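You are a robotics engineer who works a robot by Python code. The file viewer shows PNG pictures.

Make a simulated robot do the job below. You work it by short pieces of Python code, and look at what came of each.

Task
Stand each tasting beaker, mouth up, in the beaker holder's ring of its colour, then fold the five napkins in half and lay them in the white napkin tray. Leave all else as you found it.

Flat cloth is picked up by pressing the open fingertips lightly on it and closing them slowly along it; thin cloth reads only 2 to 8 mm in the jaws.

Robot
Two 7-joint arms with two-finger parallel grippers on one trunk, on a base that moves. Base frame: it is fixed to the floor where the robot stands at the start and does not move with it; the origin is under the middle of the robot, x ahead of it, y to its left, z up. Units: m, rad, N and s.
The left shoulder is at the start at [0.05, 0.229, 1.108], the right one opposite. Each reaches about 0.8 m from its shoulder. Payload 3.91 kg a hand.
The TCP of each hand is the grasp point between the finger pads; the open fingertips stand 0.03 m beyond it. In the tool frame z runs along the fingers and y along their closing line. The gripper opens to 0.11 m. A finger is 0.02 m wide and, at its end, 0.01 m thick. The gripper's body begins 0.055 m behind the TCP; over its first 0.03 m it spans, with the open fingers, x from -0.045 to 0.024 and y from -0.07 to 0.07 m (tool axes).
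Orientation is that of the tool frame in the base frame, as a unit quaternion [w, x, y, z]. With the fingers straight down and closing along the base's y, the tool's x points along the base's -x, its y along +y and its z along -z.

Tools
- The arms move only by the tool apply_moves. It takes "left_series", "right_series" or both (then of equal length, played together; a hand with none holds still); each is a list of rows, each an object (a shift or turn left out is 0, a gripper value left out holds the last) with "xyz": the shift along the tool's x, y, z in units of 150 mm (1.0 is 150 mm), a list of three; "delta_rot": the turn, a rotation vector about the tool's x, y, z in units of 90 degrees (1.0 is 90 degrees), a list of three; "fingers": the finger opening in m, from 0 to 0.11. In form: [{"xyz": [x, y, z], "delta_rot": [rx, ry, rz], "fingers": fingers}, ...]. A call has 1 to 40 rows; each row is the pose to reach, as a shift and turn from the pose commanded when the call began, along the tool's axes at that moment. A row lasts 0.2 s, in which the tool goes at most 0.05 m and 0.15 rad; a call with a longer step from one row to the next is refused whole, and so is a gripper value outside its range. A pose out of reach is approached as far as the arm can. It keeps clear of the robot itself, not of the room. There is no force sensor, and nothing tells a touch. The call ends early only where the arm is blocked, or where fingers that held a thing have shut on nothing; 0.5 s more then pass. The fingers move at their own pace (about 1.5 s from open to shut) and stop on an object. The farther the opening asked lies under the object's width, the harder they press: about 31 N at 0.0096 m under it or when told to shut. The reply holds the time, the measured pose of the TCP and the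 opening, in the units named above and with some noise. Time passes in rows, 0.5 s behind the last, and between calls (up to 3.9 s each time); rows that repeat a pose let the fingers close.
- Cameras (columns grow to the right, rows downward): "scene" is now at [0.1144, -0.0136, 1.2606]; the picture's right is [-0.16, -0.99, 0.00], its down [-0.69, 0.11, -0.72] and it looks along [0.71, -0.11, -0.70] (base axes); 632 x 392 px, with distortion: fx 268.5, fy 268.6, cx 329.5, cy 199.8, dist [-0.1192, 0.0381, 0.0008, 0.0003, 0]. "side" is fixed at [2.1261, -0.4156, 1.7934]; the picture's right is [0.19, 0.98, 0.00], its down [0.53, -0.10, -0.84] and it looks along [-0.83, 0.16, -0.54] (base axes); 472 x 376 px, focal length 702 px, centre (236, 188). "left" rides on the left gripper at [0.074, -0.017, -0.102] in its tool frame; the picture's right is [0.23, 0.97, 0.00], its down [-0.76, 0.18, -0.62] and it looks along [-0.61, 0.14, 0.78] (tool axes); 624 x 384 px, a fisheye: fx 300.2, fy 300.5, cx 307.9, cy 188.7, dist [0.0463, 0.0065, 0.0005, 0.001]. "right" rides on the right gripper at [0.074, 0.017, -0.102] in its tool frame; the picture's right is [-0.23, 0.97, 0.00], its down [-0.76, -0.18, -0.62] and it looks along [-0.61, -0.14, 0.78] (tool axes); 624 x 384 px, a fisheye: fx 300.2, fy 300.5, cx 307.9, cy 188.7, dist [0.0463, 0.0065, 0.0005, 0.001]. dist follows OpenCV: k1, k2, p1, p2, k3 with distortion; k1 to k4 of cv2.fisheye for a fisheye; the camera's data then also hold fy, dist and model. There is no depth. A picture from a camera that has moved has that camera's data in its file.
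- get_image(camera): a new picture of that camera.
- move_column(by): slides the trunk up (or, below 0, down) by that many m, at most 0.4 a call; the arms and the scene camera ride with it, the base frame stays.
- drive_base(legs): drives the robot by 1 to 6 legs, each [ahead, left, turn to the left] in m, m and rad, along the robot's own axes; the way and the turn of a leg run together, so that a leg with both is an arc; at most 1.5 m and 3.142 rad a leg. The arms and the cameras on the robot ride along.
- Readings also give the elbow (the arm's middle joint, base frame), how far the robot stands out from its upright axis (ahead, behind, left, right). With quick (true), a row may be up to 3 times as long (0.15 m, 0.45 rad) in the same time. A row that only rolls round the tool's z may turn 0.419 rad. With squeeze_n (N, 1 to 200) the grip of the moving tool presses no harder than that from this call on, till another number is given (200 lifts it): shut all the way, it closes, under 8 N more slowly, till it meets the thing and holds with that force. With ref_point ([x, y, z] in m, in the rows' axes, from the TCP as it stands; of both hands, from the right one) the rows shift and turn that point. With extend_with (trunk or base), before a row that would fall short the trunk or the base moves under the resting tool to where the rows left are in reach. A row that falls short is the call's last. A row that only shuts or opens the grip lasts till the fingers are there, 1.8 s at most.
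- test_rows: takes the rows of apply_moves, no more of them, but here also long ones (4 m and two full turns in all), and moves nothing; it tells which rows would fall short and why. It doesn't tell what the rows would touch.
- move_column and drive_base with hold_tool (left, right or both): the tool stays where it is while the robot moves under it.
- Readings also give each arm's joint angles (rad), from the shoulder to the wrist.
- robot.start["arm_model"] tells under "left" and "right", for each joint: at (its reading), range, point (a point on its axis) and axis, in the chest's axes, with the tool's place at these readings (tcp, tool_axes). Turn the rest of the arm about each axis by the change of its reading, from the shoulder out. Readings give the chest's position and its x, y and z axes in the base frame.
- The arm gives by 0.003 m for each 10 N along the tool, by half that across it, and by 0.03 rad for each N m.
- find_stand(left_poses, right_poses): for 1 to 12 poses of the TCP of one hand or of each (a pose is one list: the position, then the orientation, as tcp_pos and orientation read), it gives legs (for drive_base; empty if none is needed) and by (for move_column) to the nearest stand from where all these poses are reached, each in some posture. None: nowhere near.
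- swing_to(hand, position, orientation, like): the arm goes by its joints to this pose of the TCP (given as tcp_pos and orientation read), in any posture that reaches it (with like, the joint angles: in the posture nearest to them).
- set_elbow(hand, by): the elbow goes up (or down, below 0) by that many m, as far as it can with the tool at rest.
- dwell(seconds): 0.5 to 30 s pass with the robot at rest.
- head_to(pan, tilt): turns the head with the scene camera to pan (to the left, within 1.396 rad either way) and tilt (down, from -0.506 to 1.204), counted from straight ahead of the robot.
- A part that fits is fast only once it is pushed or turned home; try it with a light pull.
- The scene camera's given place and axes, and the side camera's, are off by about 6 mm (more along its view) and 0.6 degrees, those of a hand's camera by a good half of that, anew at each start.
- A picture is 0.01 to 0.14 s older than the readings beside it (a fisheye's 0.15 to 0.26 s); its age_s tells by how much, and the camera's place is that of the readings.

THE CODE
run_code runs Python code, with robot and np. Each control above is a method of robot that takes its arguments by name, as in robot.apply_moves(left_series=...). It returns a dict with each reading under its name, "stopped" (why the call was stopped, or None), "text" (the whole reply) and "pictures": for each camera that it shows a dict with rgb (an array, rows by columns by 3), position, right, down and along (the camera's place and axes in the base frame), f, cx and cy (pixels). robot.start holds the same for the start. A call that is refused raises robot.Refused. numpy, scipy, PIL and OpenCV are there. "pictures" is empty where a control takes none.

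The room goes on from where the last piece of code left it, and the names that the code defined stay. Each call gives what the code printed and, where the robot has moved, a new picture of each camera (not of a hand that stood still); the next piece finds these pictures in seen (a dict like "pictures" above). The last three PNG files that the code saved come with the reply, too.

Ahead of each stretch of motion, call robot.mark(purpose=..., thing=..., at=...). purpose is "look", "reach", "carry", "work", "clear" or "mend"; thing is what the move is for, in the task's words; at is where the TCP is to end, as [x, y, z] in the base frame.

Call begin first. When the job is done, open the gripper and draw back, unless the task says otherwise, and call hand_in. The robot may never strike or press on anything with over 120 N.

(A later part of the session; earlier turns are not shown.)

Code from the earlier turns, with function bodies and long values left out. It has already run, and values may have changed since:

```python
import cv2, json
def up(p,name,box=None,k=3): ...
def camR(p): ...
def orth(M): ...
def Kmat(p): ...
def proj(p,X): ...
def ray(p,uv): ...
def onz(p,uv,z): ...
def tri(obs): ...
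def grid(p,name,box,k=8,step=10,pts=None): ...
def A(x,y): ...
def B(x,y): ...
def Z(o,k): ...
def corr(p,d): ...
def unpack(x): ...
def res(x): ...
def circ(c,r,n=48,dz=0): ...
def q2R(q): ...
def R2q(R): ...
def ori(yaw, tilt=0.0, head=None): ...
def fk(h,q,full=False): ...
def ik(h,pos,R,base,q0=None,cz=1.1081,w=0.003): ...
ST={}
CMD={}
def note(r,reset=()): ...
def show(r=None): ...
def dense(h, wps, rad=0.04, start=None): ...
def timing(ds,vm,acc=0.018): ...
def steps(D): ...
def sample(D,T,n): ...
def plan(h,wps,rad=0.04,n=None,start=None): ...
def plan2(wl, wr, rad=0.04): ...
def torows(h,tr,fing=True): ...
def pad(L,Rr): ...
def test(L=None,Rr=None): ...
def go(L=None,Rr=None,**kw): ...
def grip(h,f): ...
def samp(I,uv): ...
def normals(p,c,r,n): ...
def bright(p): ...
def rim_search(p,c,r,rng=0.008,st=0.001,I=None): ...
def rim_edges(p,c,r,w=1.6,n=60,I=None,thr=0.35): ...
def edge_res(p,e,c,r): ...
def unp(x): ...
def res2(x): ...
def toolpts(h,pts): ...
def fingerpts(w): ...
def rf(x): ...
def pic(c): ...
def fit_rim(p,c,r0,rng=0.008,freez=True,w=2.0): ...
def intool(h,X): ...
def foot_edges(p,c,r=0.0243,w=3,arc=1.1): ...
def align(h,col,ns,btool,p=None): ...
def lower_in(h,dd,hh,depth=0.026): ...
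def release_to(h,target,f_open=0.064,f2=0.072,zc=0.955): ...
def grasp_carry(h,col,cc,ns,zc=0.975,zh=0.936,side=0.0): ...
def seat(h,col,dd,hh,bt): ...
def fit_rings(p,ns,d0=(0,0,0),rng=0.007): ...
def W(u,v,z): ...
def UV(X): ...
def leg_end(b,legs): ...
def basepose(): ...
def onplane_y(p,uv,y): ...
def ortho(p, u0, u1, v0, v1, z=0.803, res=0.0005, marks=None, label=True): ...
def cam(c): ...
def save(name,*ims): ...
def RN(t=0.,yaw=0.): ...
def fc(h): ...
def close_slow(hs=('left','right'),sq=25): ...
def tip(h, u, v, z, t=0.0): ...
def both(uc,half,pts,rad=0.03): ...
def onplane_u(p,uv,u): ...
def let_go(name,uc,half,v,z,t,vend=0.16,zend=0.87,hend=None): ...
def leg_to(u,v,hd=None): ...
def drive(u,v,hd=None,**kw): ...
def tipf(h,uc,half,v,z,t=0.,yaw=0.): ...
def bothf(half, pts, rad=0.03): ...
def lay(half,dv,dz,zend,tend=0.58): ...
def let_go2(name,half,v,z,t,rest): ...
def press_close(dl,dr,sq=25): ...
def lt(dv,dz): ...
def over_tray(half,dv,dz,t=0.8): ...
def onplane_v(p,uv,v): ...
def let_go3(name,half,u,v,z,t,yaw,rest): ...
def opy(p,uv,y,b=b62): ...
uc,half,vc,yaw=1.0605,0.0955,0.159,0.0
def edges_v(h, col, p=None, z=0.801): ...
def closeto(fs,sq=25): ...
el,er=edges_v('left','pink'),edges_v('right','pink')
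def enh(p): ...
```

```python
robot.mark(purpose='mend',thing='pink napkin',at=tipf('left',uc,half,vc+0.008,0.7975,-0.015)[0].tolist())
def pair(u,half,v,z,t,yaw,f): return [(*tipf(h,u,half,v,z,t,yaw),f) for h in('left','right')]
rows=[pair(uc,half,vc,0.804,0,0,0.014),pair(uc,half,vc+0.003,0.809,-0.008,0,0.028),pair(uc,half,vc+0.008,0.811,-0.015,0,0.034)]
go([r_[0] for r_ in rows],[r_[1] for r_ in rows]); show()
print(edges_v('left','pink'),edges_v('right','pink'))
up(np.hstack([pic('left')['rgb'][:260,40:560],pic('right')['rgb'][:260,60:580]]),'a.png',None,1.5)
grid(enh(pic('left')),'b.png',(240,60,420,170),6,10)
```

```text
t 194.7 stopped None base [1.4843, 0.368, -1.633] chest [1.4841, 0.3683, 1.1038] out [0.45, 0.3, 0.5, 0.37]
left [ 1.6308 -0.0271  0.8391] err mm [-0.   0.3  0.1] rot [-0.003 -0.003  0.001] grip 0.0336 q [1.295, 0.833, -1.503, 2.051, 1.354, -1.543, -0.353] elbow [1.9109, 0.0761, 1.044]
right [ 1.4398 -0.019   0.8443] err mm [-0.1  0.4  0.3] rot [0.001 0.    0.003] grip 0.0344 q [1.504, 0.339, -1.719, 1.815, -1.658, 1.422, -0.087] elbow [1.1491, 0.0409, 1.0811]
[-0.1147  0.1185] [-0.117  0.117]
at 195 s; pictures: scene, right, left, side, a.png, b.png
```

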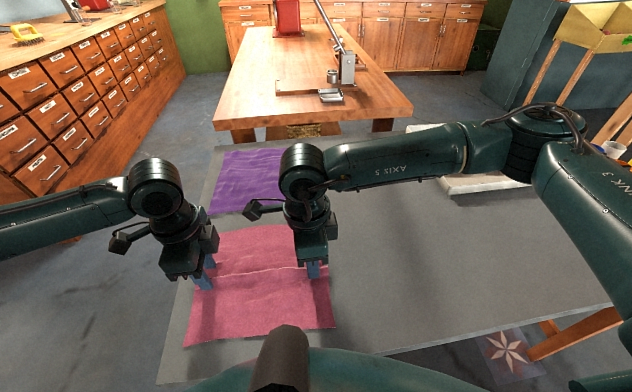

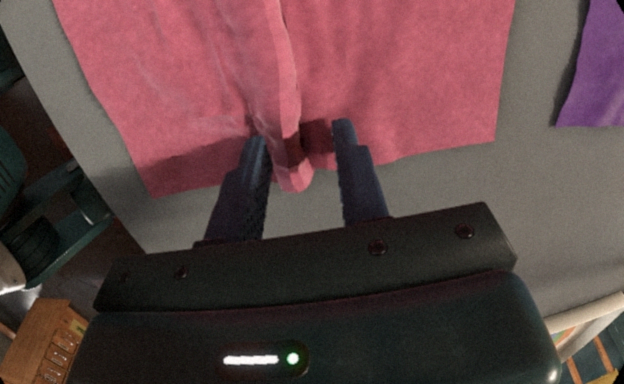

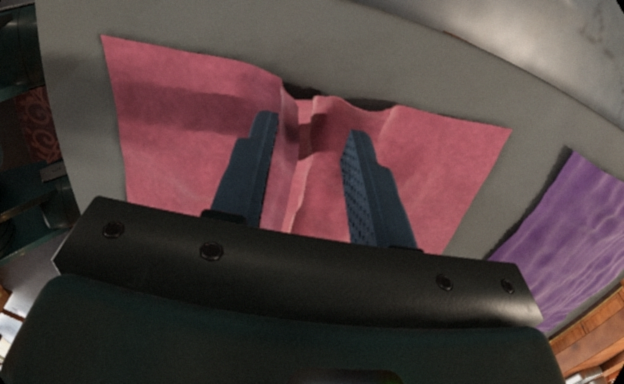

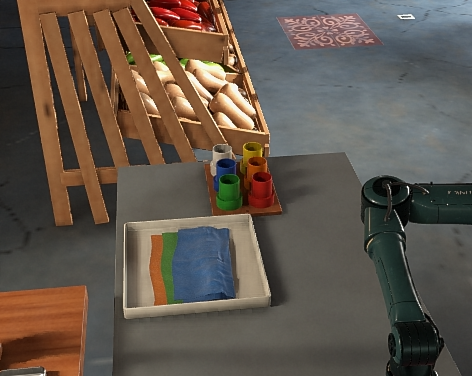

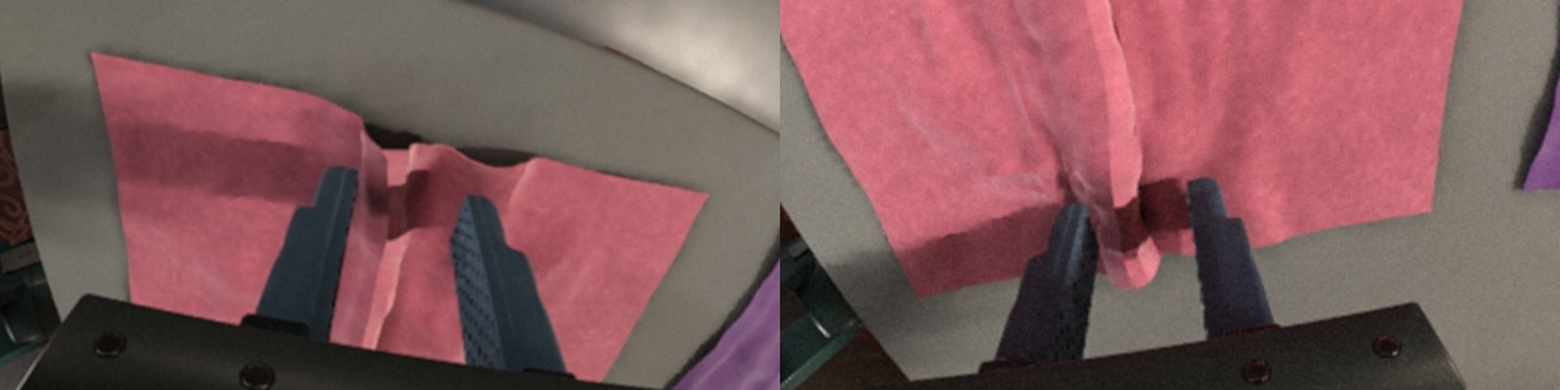

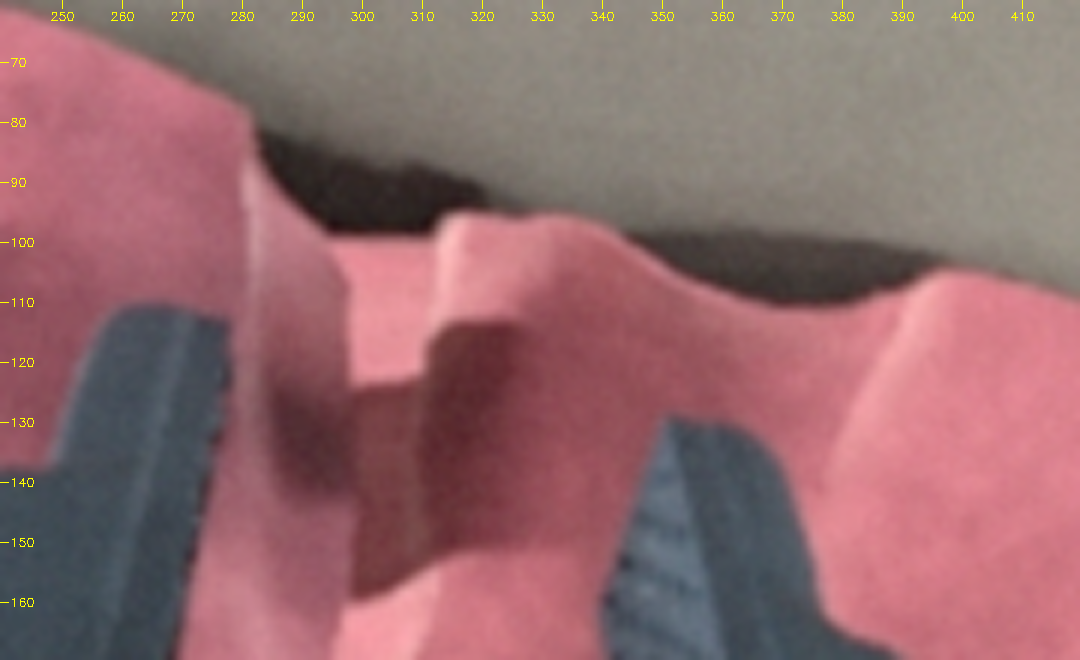

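```python
vc=0.1685; yaw=-0.015; tt=-0.015
L,Rr=bothf(half,[(uc,vc,0.7978,tt,yaw,0.034,0.006)])
robot.mark(purpose='mend',thing='pink napkin',at=L[-1][0].tolist())
go(L,Rr); show(); print(edges_v('left','pink'),edges_v('right','pink'))
closeto([0.030,0.026,0.022,0.018]); show()
print(edges_v('left','pink'),edges_v('right','pink'))
up(np.hstack([pic('left')['rgb'][:260,40:560],pic('right')['rgb'][:260,60:580]]),'a.png',None,1.5)
grid(enh(pic('left')),'b.png',(240,60,420,170),6,10)
```

```text
t 195.5 stopped None base [1.4843, 0.368, -1.633] chest [1.4842, 0.3691, 1.104] out [0.45, 0.3, 0.5, 0.37]
left [ 1.63   -0.0298  0.8276] err mm [-0.6  0.5  1.8] rot [-0.007 -0.003 -0.   ] grip 0.0334 q [1.299, 0.826, -1.545, 2.03, 1.335, -1.503, -0.377] elbow [1.9101, 0.0739, 1.0439]
right [ 1.4402 -0.0189  0.8332] err mm [0.3 0.5 2.4] rot [-0.003 -0.001  0.002] grip 0.0344 q [1.485, 0.335, -1.735, 1.806, -1.682, 1.403, -0.072] elbow [1.1509, 0.0408, 1.0749]
[-0.1155  0.1133] [-0.1172  0.1153]
t 211.3 stopped None base [1.4843, 0.368, -1.633] chest [1.4842, 0.3688, 1.1038] out [0.45, 0.3, 0.5, 0.37]
left [ 1.6302 -0.0305  0.8272] err mm [-0.4 -0.2  1.4] rot [-0.005  0.001 -0.   ] grip 0.0185 q [1.297, 0.827, -1.541, 2.026, 1.339, -1.503, -0.38] elbow [1.91, 0.074, 1.043]
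right [ 1.4399 -0.02    0.8329] err mm [-0.  -0.6  2.1] rot [-0.001 -0.001 -0.   ] grip 0.0168 q [1.485, 0.335, -1.733, 1.801, -1.681, 1.403, -0.073] elbow [1.15, 0.0411, 1.0751]
[-0.1102  0.1063] [-0.1092  0.1068]
at 211 s; pictures: scene, right, left, side, a.png, b.png
```

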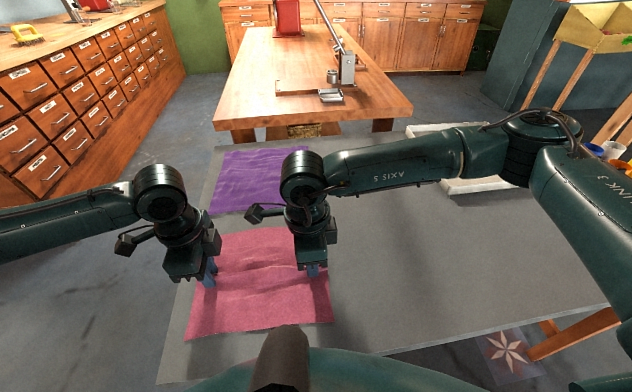

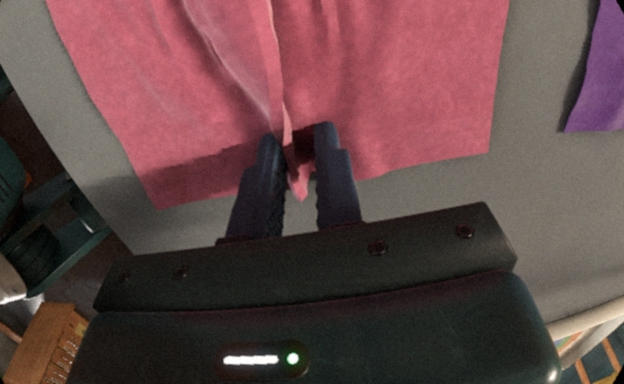

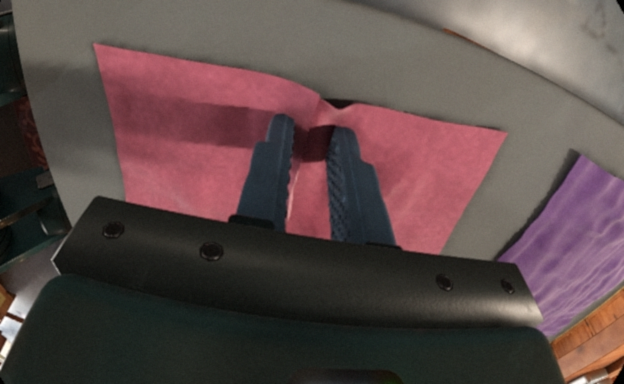

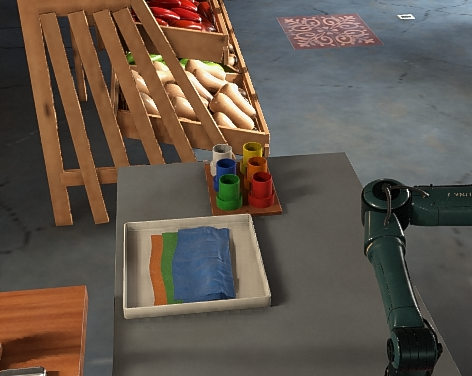

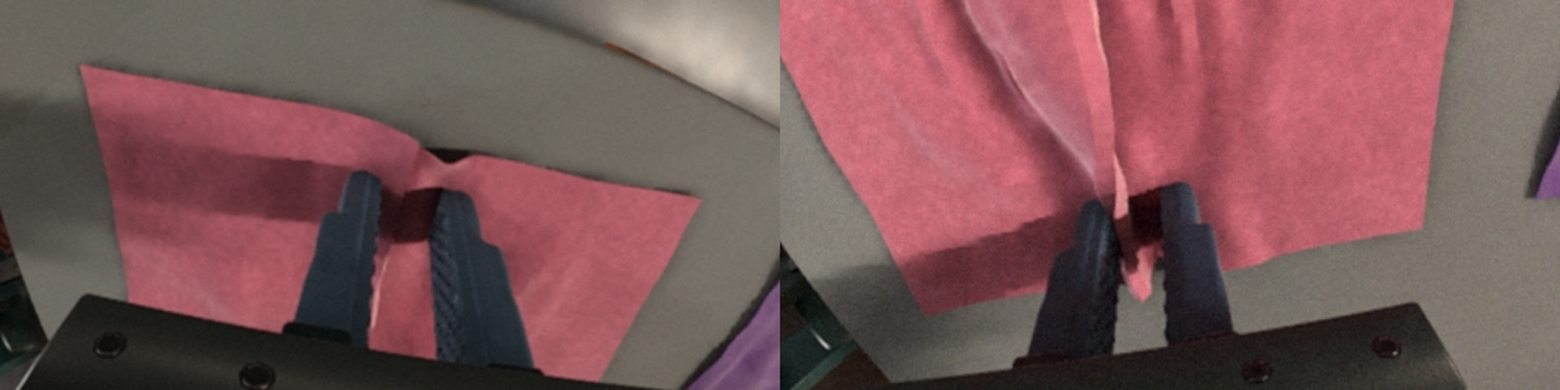

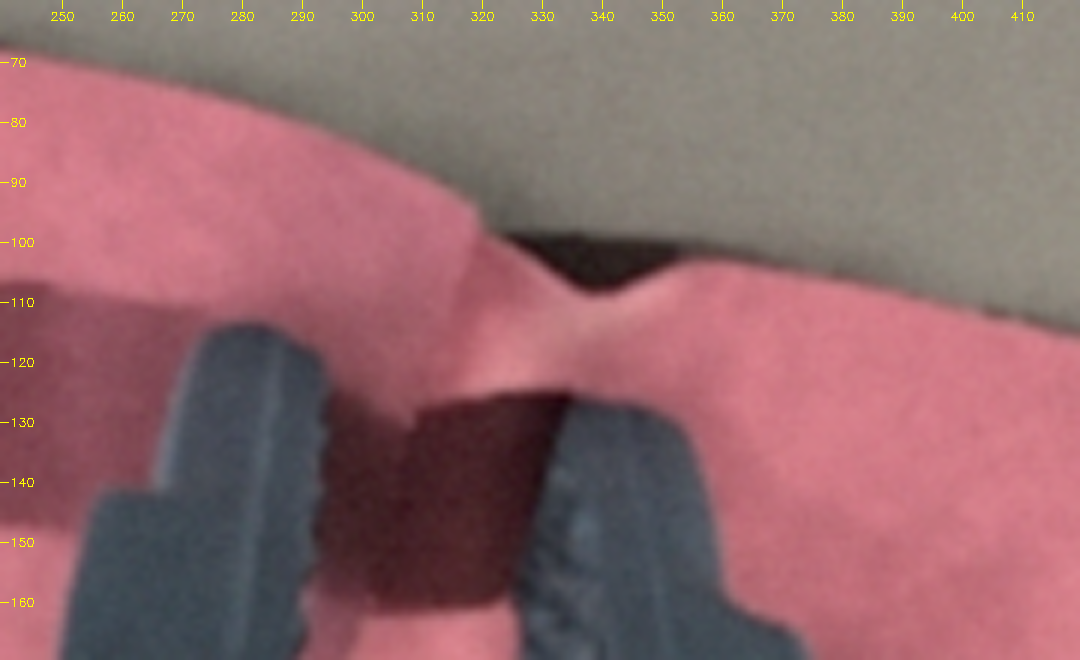

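```python
def stretch(p,box):
    im=p['rgb'].astype(float); g=im.sum(2); sub=g[box[1]:box[3],box[0]:box[2]]; lo,hi=np.percentile(sub,[1,99.5])
    g=np.clip((g-lo)/(hi-lo),0,1)**0.8; g=cv2.createCLAHE(4.0,(12,8)).apply((g*255).astype(np.uint8)); return {'rgb':np.dstack([g]*3)}
def avg(c,n=4):
    ps=[pic(c) for i in range(n)]; q=dict(ps[0]); q['rgb']=np.mean([p['rgb'] for p in ps],0).astype(np.uint8); return q
b_=(230,60,410,240); grid(stretch(avg('left',2),b_),'a.png',b_,5,10)
b_=(175,220,345,350); grid(stretch(avg('scene',2),b_),'c.png',b_,6,10)
```

```text
at 211 s; pictures: a.png, c.png
```

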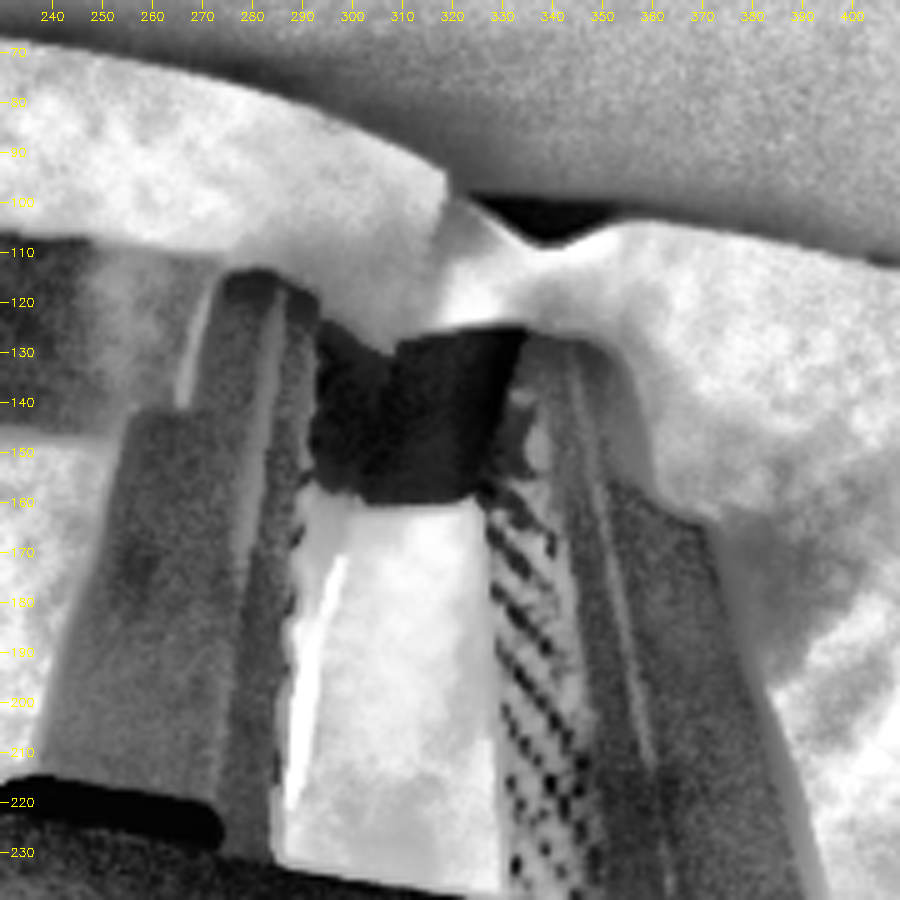

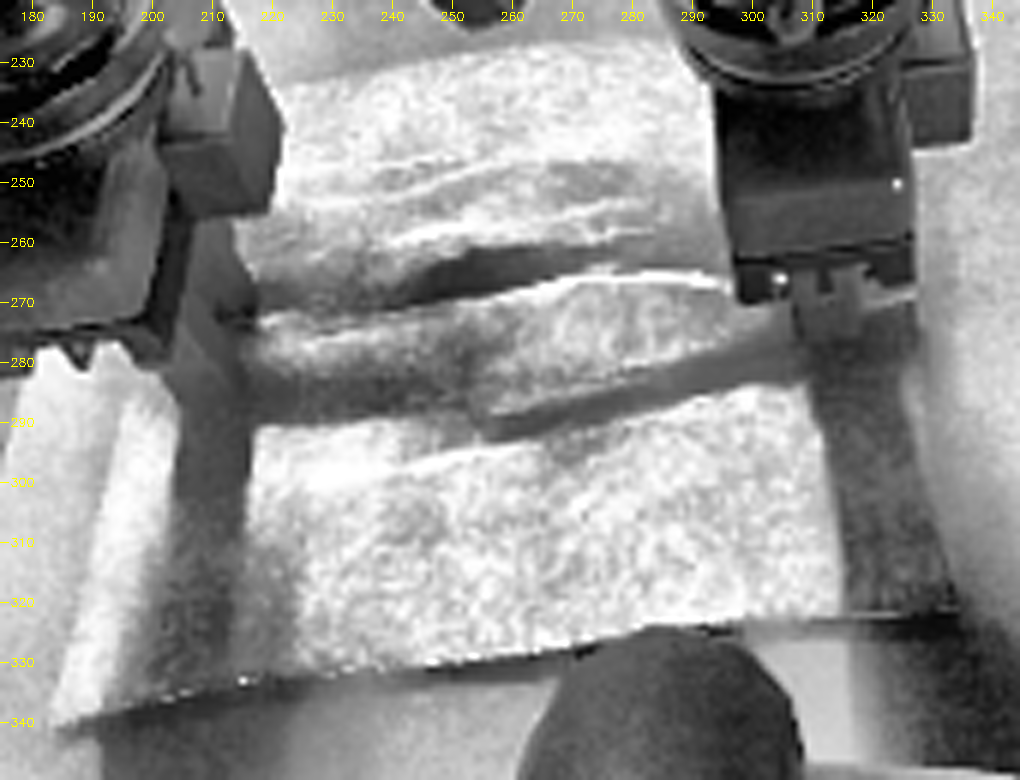

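```python
robot.mark(purpose='mend',thing='pink napkin',at=CMD['left'][0].tolist())
hold=lambda h,fs:[(CMD[h][0].copy(),CMD[h][1],float(f)) for f in fs]
go(hold('left',[0.026,0.034,0.042,0.050]),hold('right',[0.012,0.006,0.0,0.0]),squeeze_n=25); show()
print(edges_v('left','pink'),edges_v('right','pink'))
up(np.hstack([pic('left')['rgb'][:260,40:560],pic('right')['rgb'][:260,60:580]]),'a.png',None,1.5)
b_=(230,60,410,240); grid(stretch(avg('left',2),b_),'b.png',b_,4,10)
```

```text
t 217.7 stopped None base [1.4843, 0.368, -1.633] chest [1.4843, 0.369, 1.1038] out [0.45, 0.3, 0.5, 0.37]
left [ 1.6301 -0.0301  0.8272] err mm [-0.5  0.2  1.4] rot [-0.005 -0.003 -0.002] grip 0.0498 q [1.297, 0.824, -1.541, 2.028, 1.337, -1.506, -0.379] elbow [1.9092, 0.0739, 1.043]
right [ 1.4404 -0.0194  0.833 ] err mm [0.5 0.  2.2] rot [-0.007 -0.003  0.002] grip 0.0021 q [1.484, 0.337, -1.733, 1.808, -1.688, 1.401, -0.072] elbow [1.15, 0.0411, 1.0751]
[-0.1262  0.1208] [-0.1012  0.0975]
at 218 s; pictures: scene, right, left, side, a.png, b.png
```

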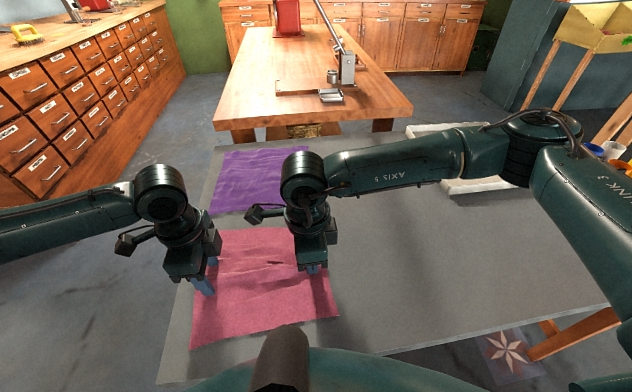

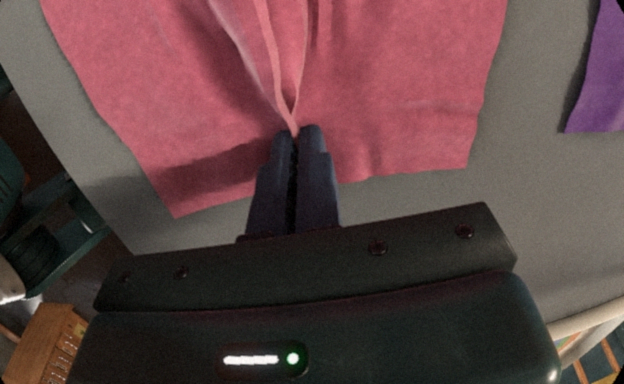

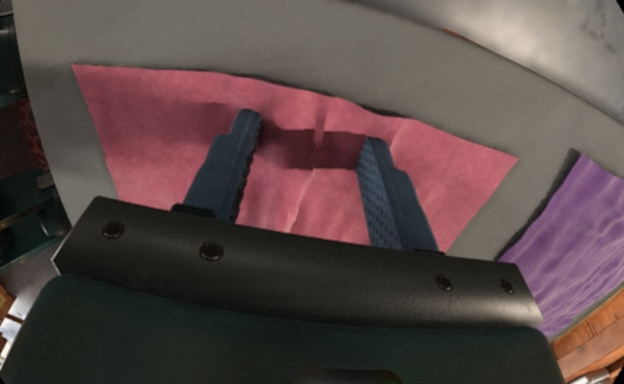

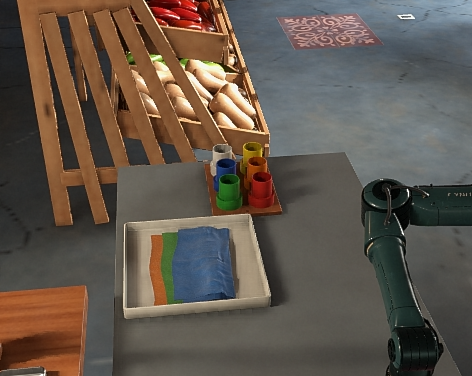

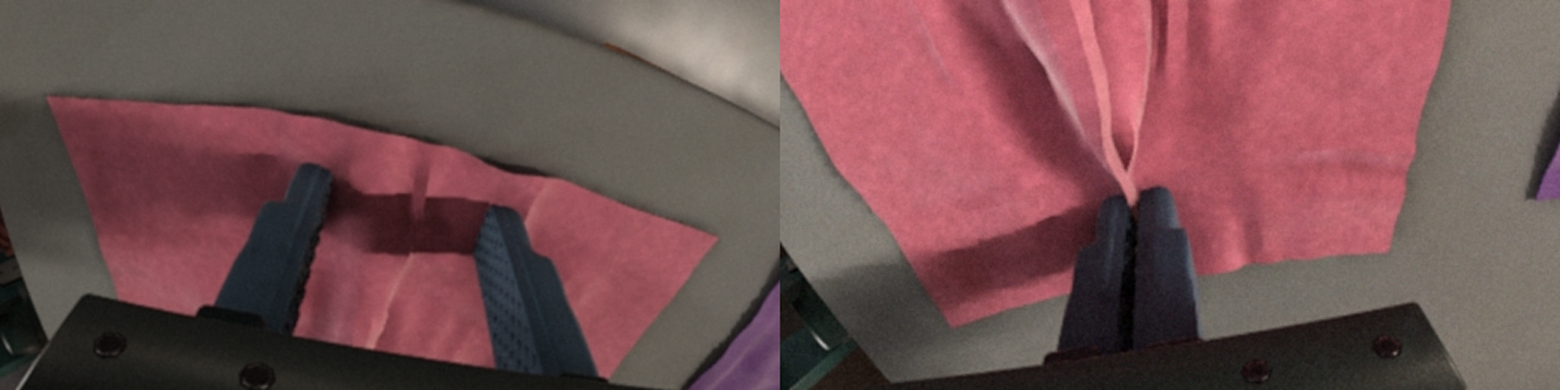

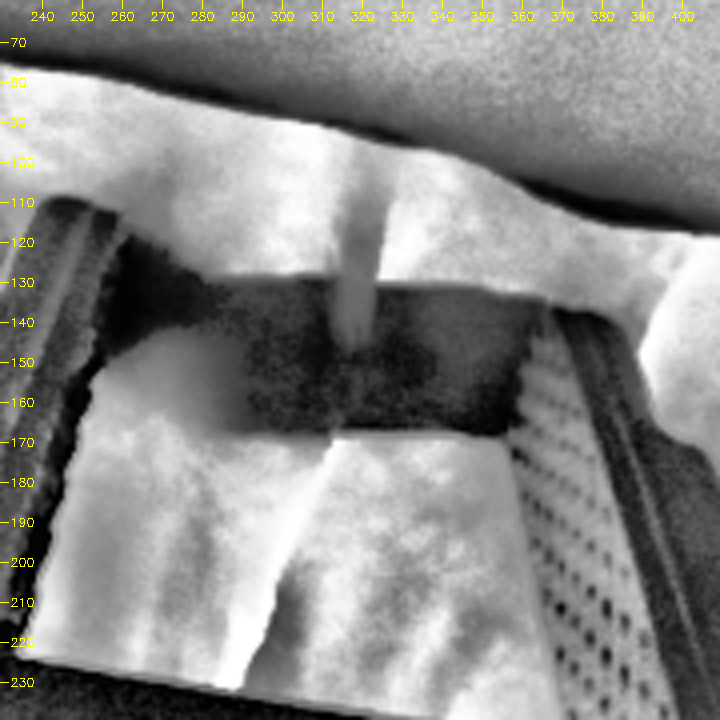

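```python
go(hold('left',[0.044,0.038,0.032,0.026,0.02]),squeeze_n=25); show()
print(edges_v('left','pink'))
up(pic('left'),'a.png',(60,20,560,260),2)
b_=(230,60,410,240); grid(stretch(avg('left',2),b_),'b.png',b_,4,10)
```

```text
t 224.5 stopped None base [1.4843, 0.368, -1.633] chest [1.4843, 0.3689, 1.1039] out [0.45, 0.3, 0.5, 0.37]
left [ 1.63   -0.0305  0.8272] err mm [-0.6 -0.2  1.4] rot [-0.003 -0.001  0.002] grip 0.0197 q [1.295, 0.824, -1.539, 2.025, 1.339, -1.506, -0.377] elbow [1.9092, 0.0739, 1.043]
right [ 1.4403 -0.0194  0.833 ] err mm [0.4 0.  2.2] rot [-0.007 -0.003  0.002] grip 0.0021 q [1.484, 0.337, -1.733, 1.808, -1.688, 1.401, -0.072] elbow [1.15, 0.0411, 1.0751]
[-0.1102  0.106 ]
at 225 s; pictures: scene, left, side, a.png, b.png
```

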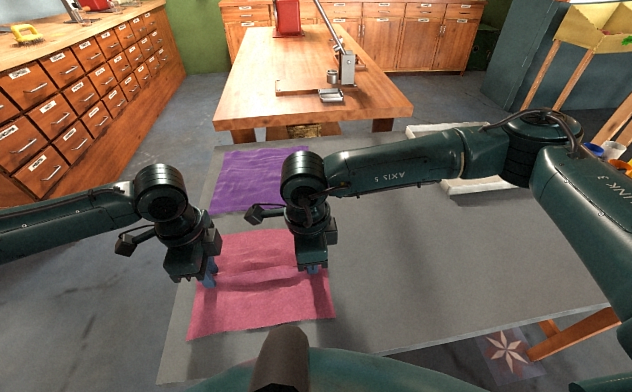

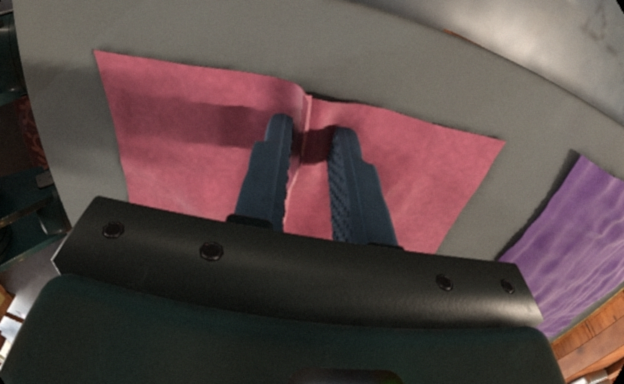

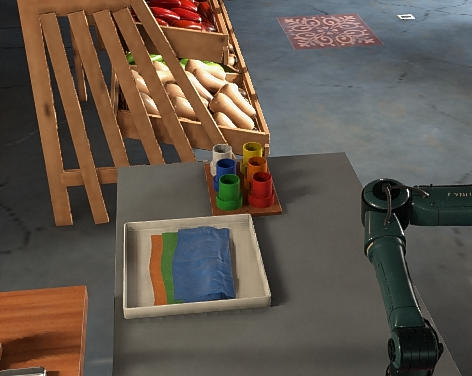

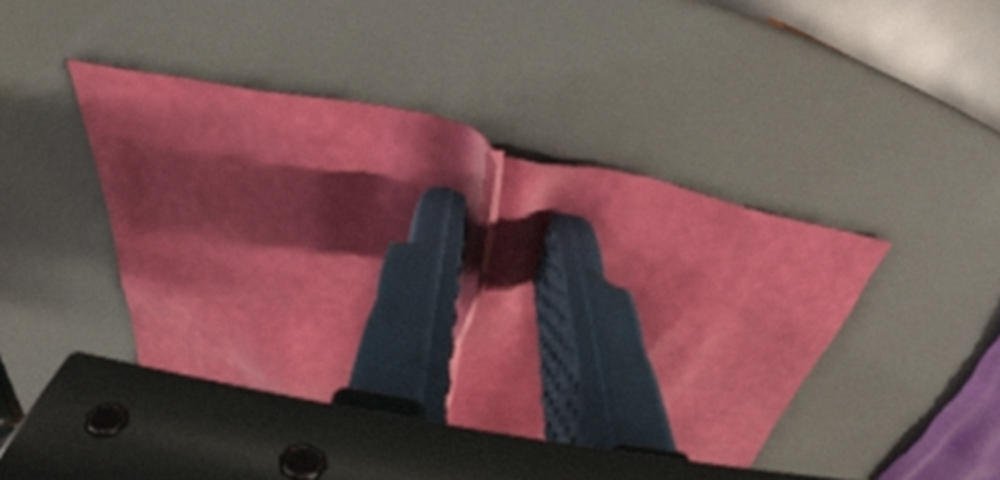

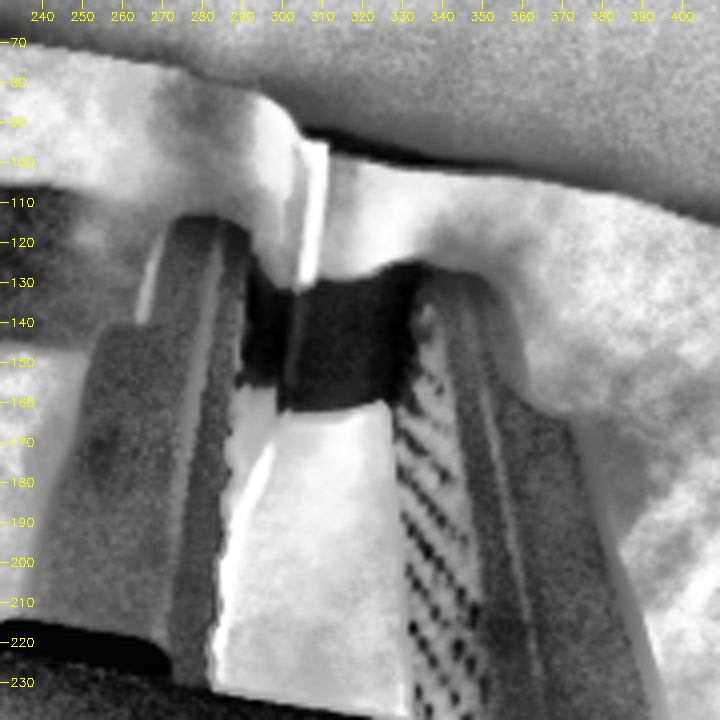

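```python
go(hold('left',[0.014,0.007,0.0]),squeeze_n=25); show()
el=edges_v('left','pink'); print(el)
up(pic('left'),'a.png',(60,20,560,260),2)
if abs(el.sum())<0.008:
    L,Rr=bothf(half,[(uc,vc,0.845,0,yaw,None,0.014)])
    robot.mark(purpose='work',thing='pink napkin',at=tipf('left',uc,half,vc,0.96)[0].tolist())
    go(L,Rr); show()
    up(pic('left'),'b.png',(60,20,560,260),2)
```

```text
t 225.9 stopped None base [1.4843, 0.368, -1.633] chest [1.4842, 0.3688, 1.1038] out [0.45, 0.3, 0.5, 0.37]
left [ 1.6301 -0.0301  0.8271] err mm [-0.5  0.2  1.3] rot [-0.007  0.003 -0.   ] grip 0.0021 q [1.293, 0.829, -1.538, 2.03, 1.335, -1.501, -0.379] elbow [1.91, 0.0749, 1.0429]
right [ 1.4403 -0.0194  0.833 ] err mm [0.4 0.  2.2] rot [-0.007 -0.003  0.002] grip 0.0021 q [1.484, 0.337, -1.733, 1.808, -1.686, 1.401, -0.072] elbow [1.15, 0.0411, 1.0751]
[-0.1015  0.097 ]
t 227.2 stopped None base [1.4843, 0.368, -1.633] chest [1.4842, 0.3683, 1.1034] out [0.45, 0.3, 0.51, 0.37]
left [ 1.6305 -0.0291  0.8732] err mm [-0.1  0.8  0.2] rot [0.002 0.002 0.002] grip 0.0021 q [1.377, 0.843, -1.484, 2.073, 1.433, -1.581, -0.36] elbow [1.9132, 0.0728, 1.0631]
right [ 1.4398 -0.0189  0.8779] err mm [-0.2  0.1 -0.1] rot [ 0.004 -0.     0.002] grip 0.0021 q [1.578, 0.347, -1.691, 1.843, -1.593, 1.456, -0.059] elbow [1.1469, 0.041, 1.1029]
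at 227 s; pictures: scene, right, left, side, a.png, b.png
```

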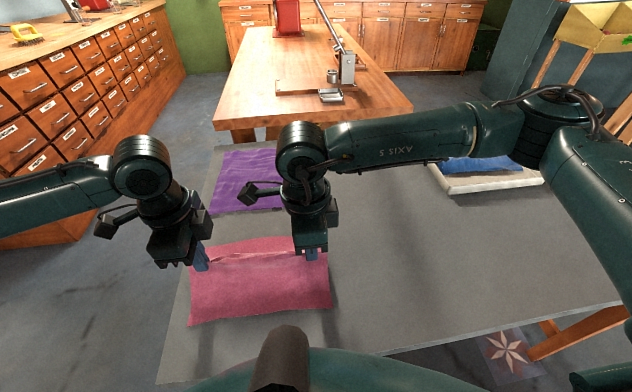

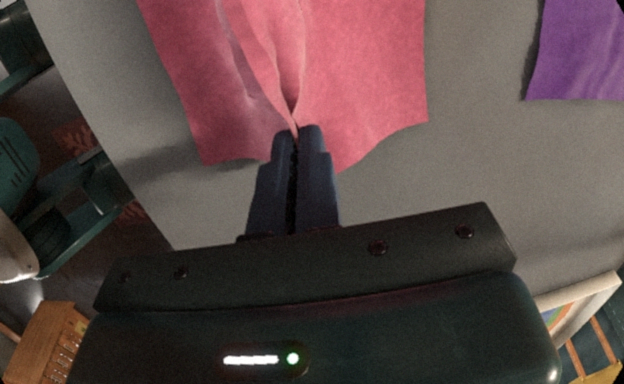

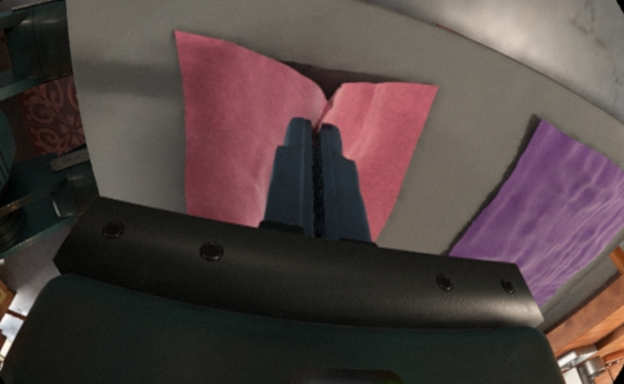

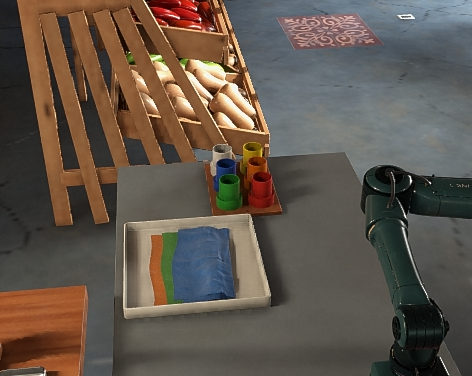

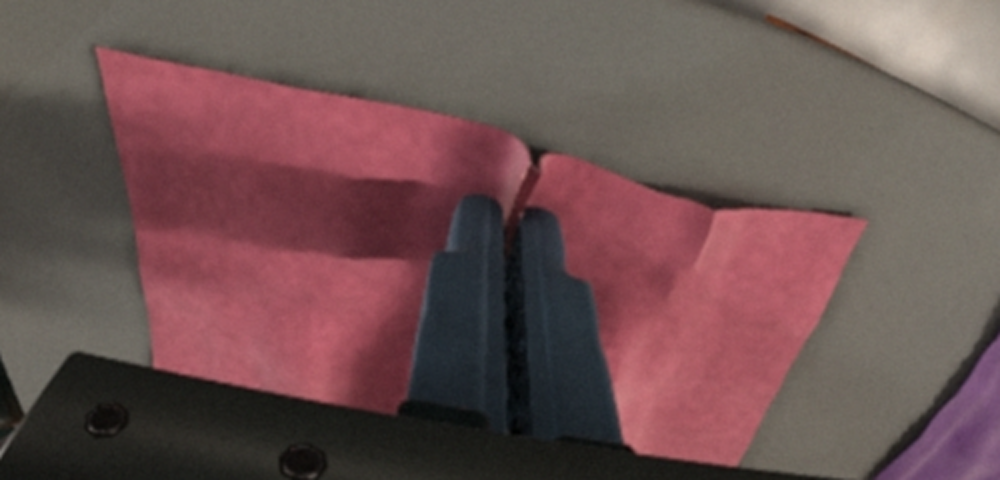

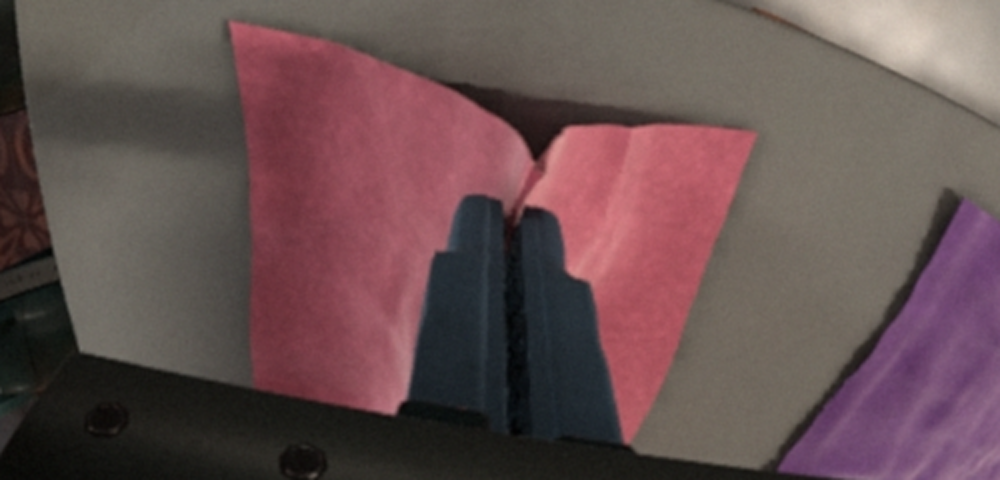

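```python
print(edges_v('left','pink'),edges_v('right','pink'))
L,Rr=bothf(half,[(uc,vc,0.925,0,0,None,0.024),(0.99,vc+0.03,0.965,0.05,0,None,0.028)])
robot.mark(purpose='work',thing='pink napkin',at=L[-1][0].tolist())
go(L,Rr); show()
up(pic('scene'),'a.png',(180,160,400,300),5); up(pic('left'),'b.png',(220,0,420,200),4)
```

```text
[-0.0842  0.0788] [-0.0837  0.0828]
t 229.2 stopped None base [1.4843, 0.368, -1.633] chest [1.4842, 0.3685, 1.1037] out [0.47, 0.3, 0.44, 0.43]
left [ 1.5587 -0.052   0.9934] err mm [0.1 0.5 0.4] rot [ 0.002  0.    -0.003] grip 0.0021 q [1.606, 0.576, -1.354, 1.904, 1.63, -1.772, -0.241] elbow [1.845, 0.0248, 1.1181]
right [ 1.368  -0.0441  0.9974] err mm [ 0.3  0.3 -0.6] rot [0.004 0.002 0.003] grip 0.0021 q [1.761, 0.552, -1.527, 1.868, -1.419, 1.651, -0.25] elbow [1.09, 0.073, 1.157]
at 230 s; pictures: scene, right, left, side, a.png, b.png
```

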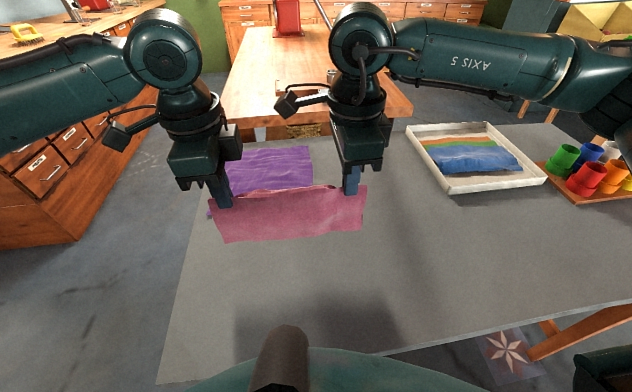

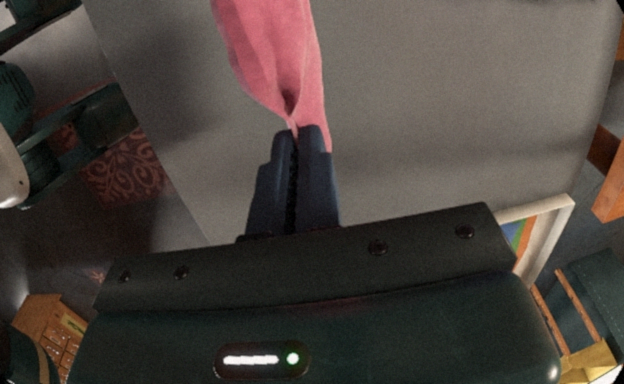

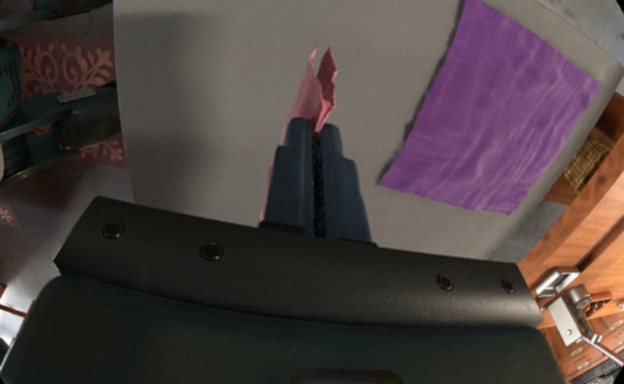

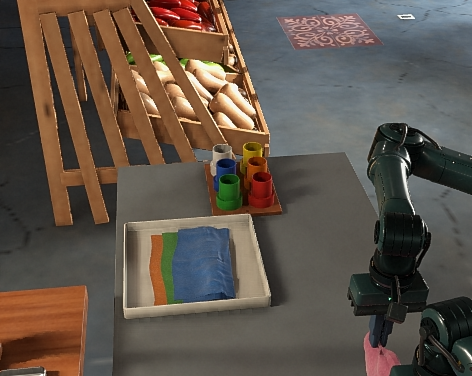

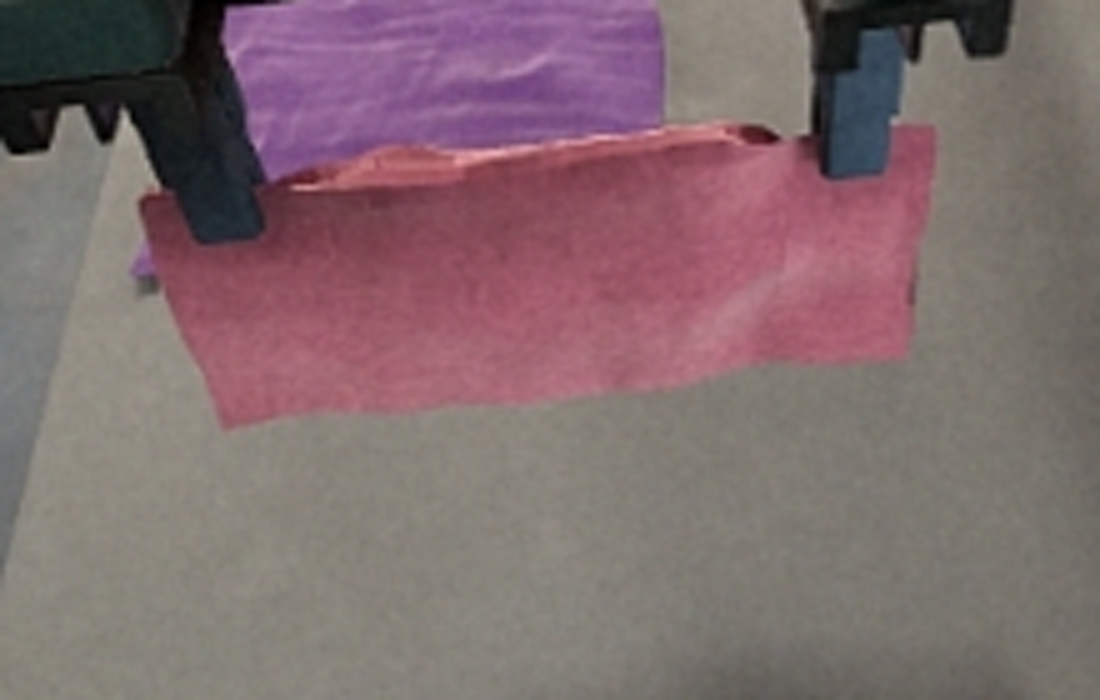

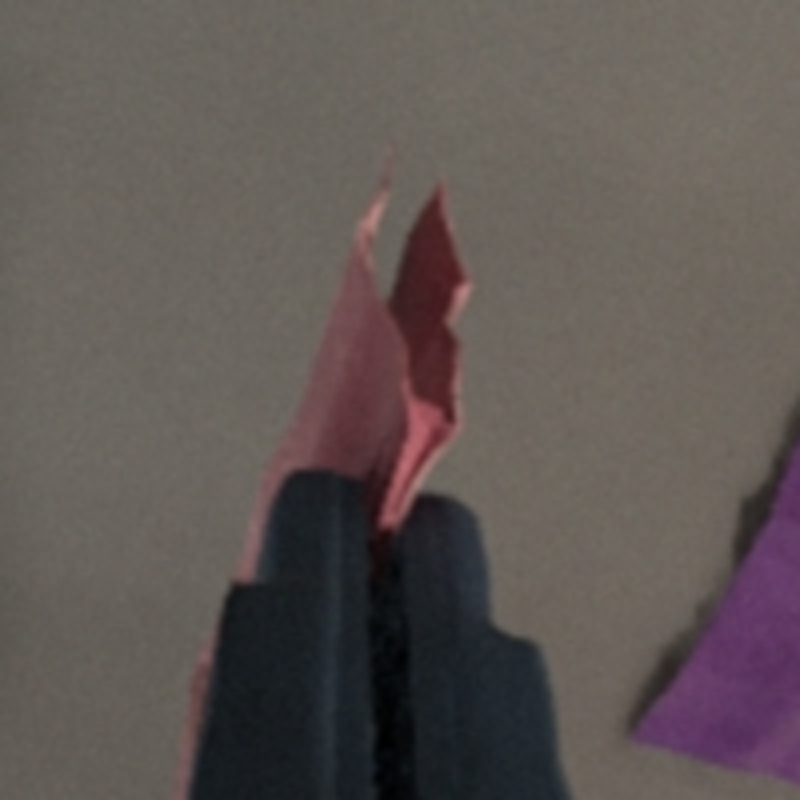

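```python
UT=0.463
robot.mark(purpose='carry',thing='pink napkin',at=tipf('left',UT,half,0.384,0.832,0.54)[0].tolist())
drive(0.46,-0.19); print(fc('left'),fc('right'))
over_tray(half,-0.076,0.016,0.76)
up(pic('side'),'a.png',(100,130,280,330),4); up(pic('scene'),'b.png',(200,90,400,240),5)
```

```text
leg [ 0.033 -0.525  0.   ] now [ 0.4634 -0.1916] heading err -0.0063 None
[0.5608 0.2224 0.9658] [0.3735 0.2285 0.9636]
12 rows: every row is in reach
t 237.7 stopped None base [0.9635, 0.3718, -1.644] chest [0.9623, 0.3706, 1.1037] out [0.72, 0.3, 0.38, 0.37]
left [ 1.0141 -0.3197  0.9657] err mm [ 0.4  0.3 -0. ] rot [-0.001 -0.004 -0.002] grip 0.0021 q [1.525, 0.351, -1.496, 1.234, 0.887, -1.155, -0.564] elbow [1.254, 0.0021, 1.0919]
right [ 0.8228 -0.3117  0.9708] err mm [0.  0.3 0.1] rot [-0.002  0.002 -0.002] grip 0.0021 q [1.637, 0.321, -1.67, 1.194, -2.128, 1.065, -0.522] elbow [0.6309, 0.0429, 1.121]
at 238 s; pictures: scene, right, left, side, a.png, b.png
```

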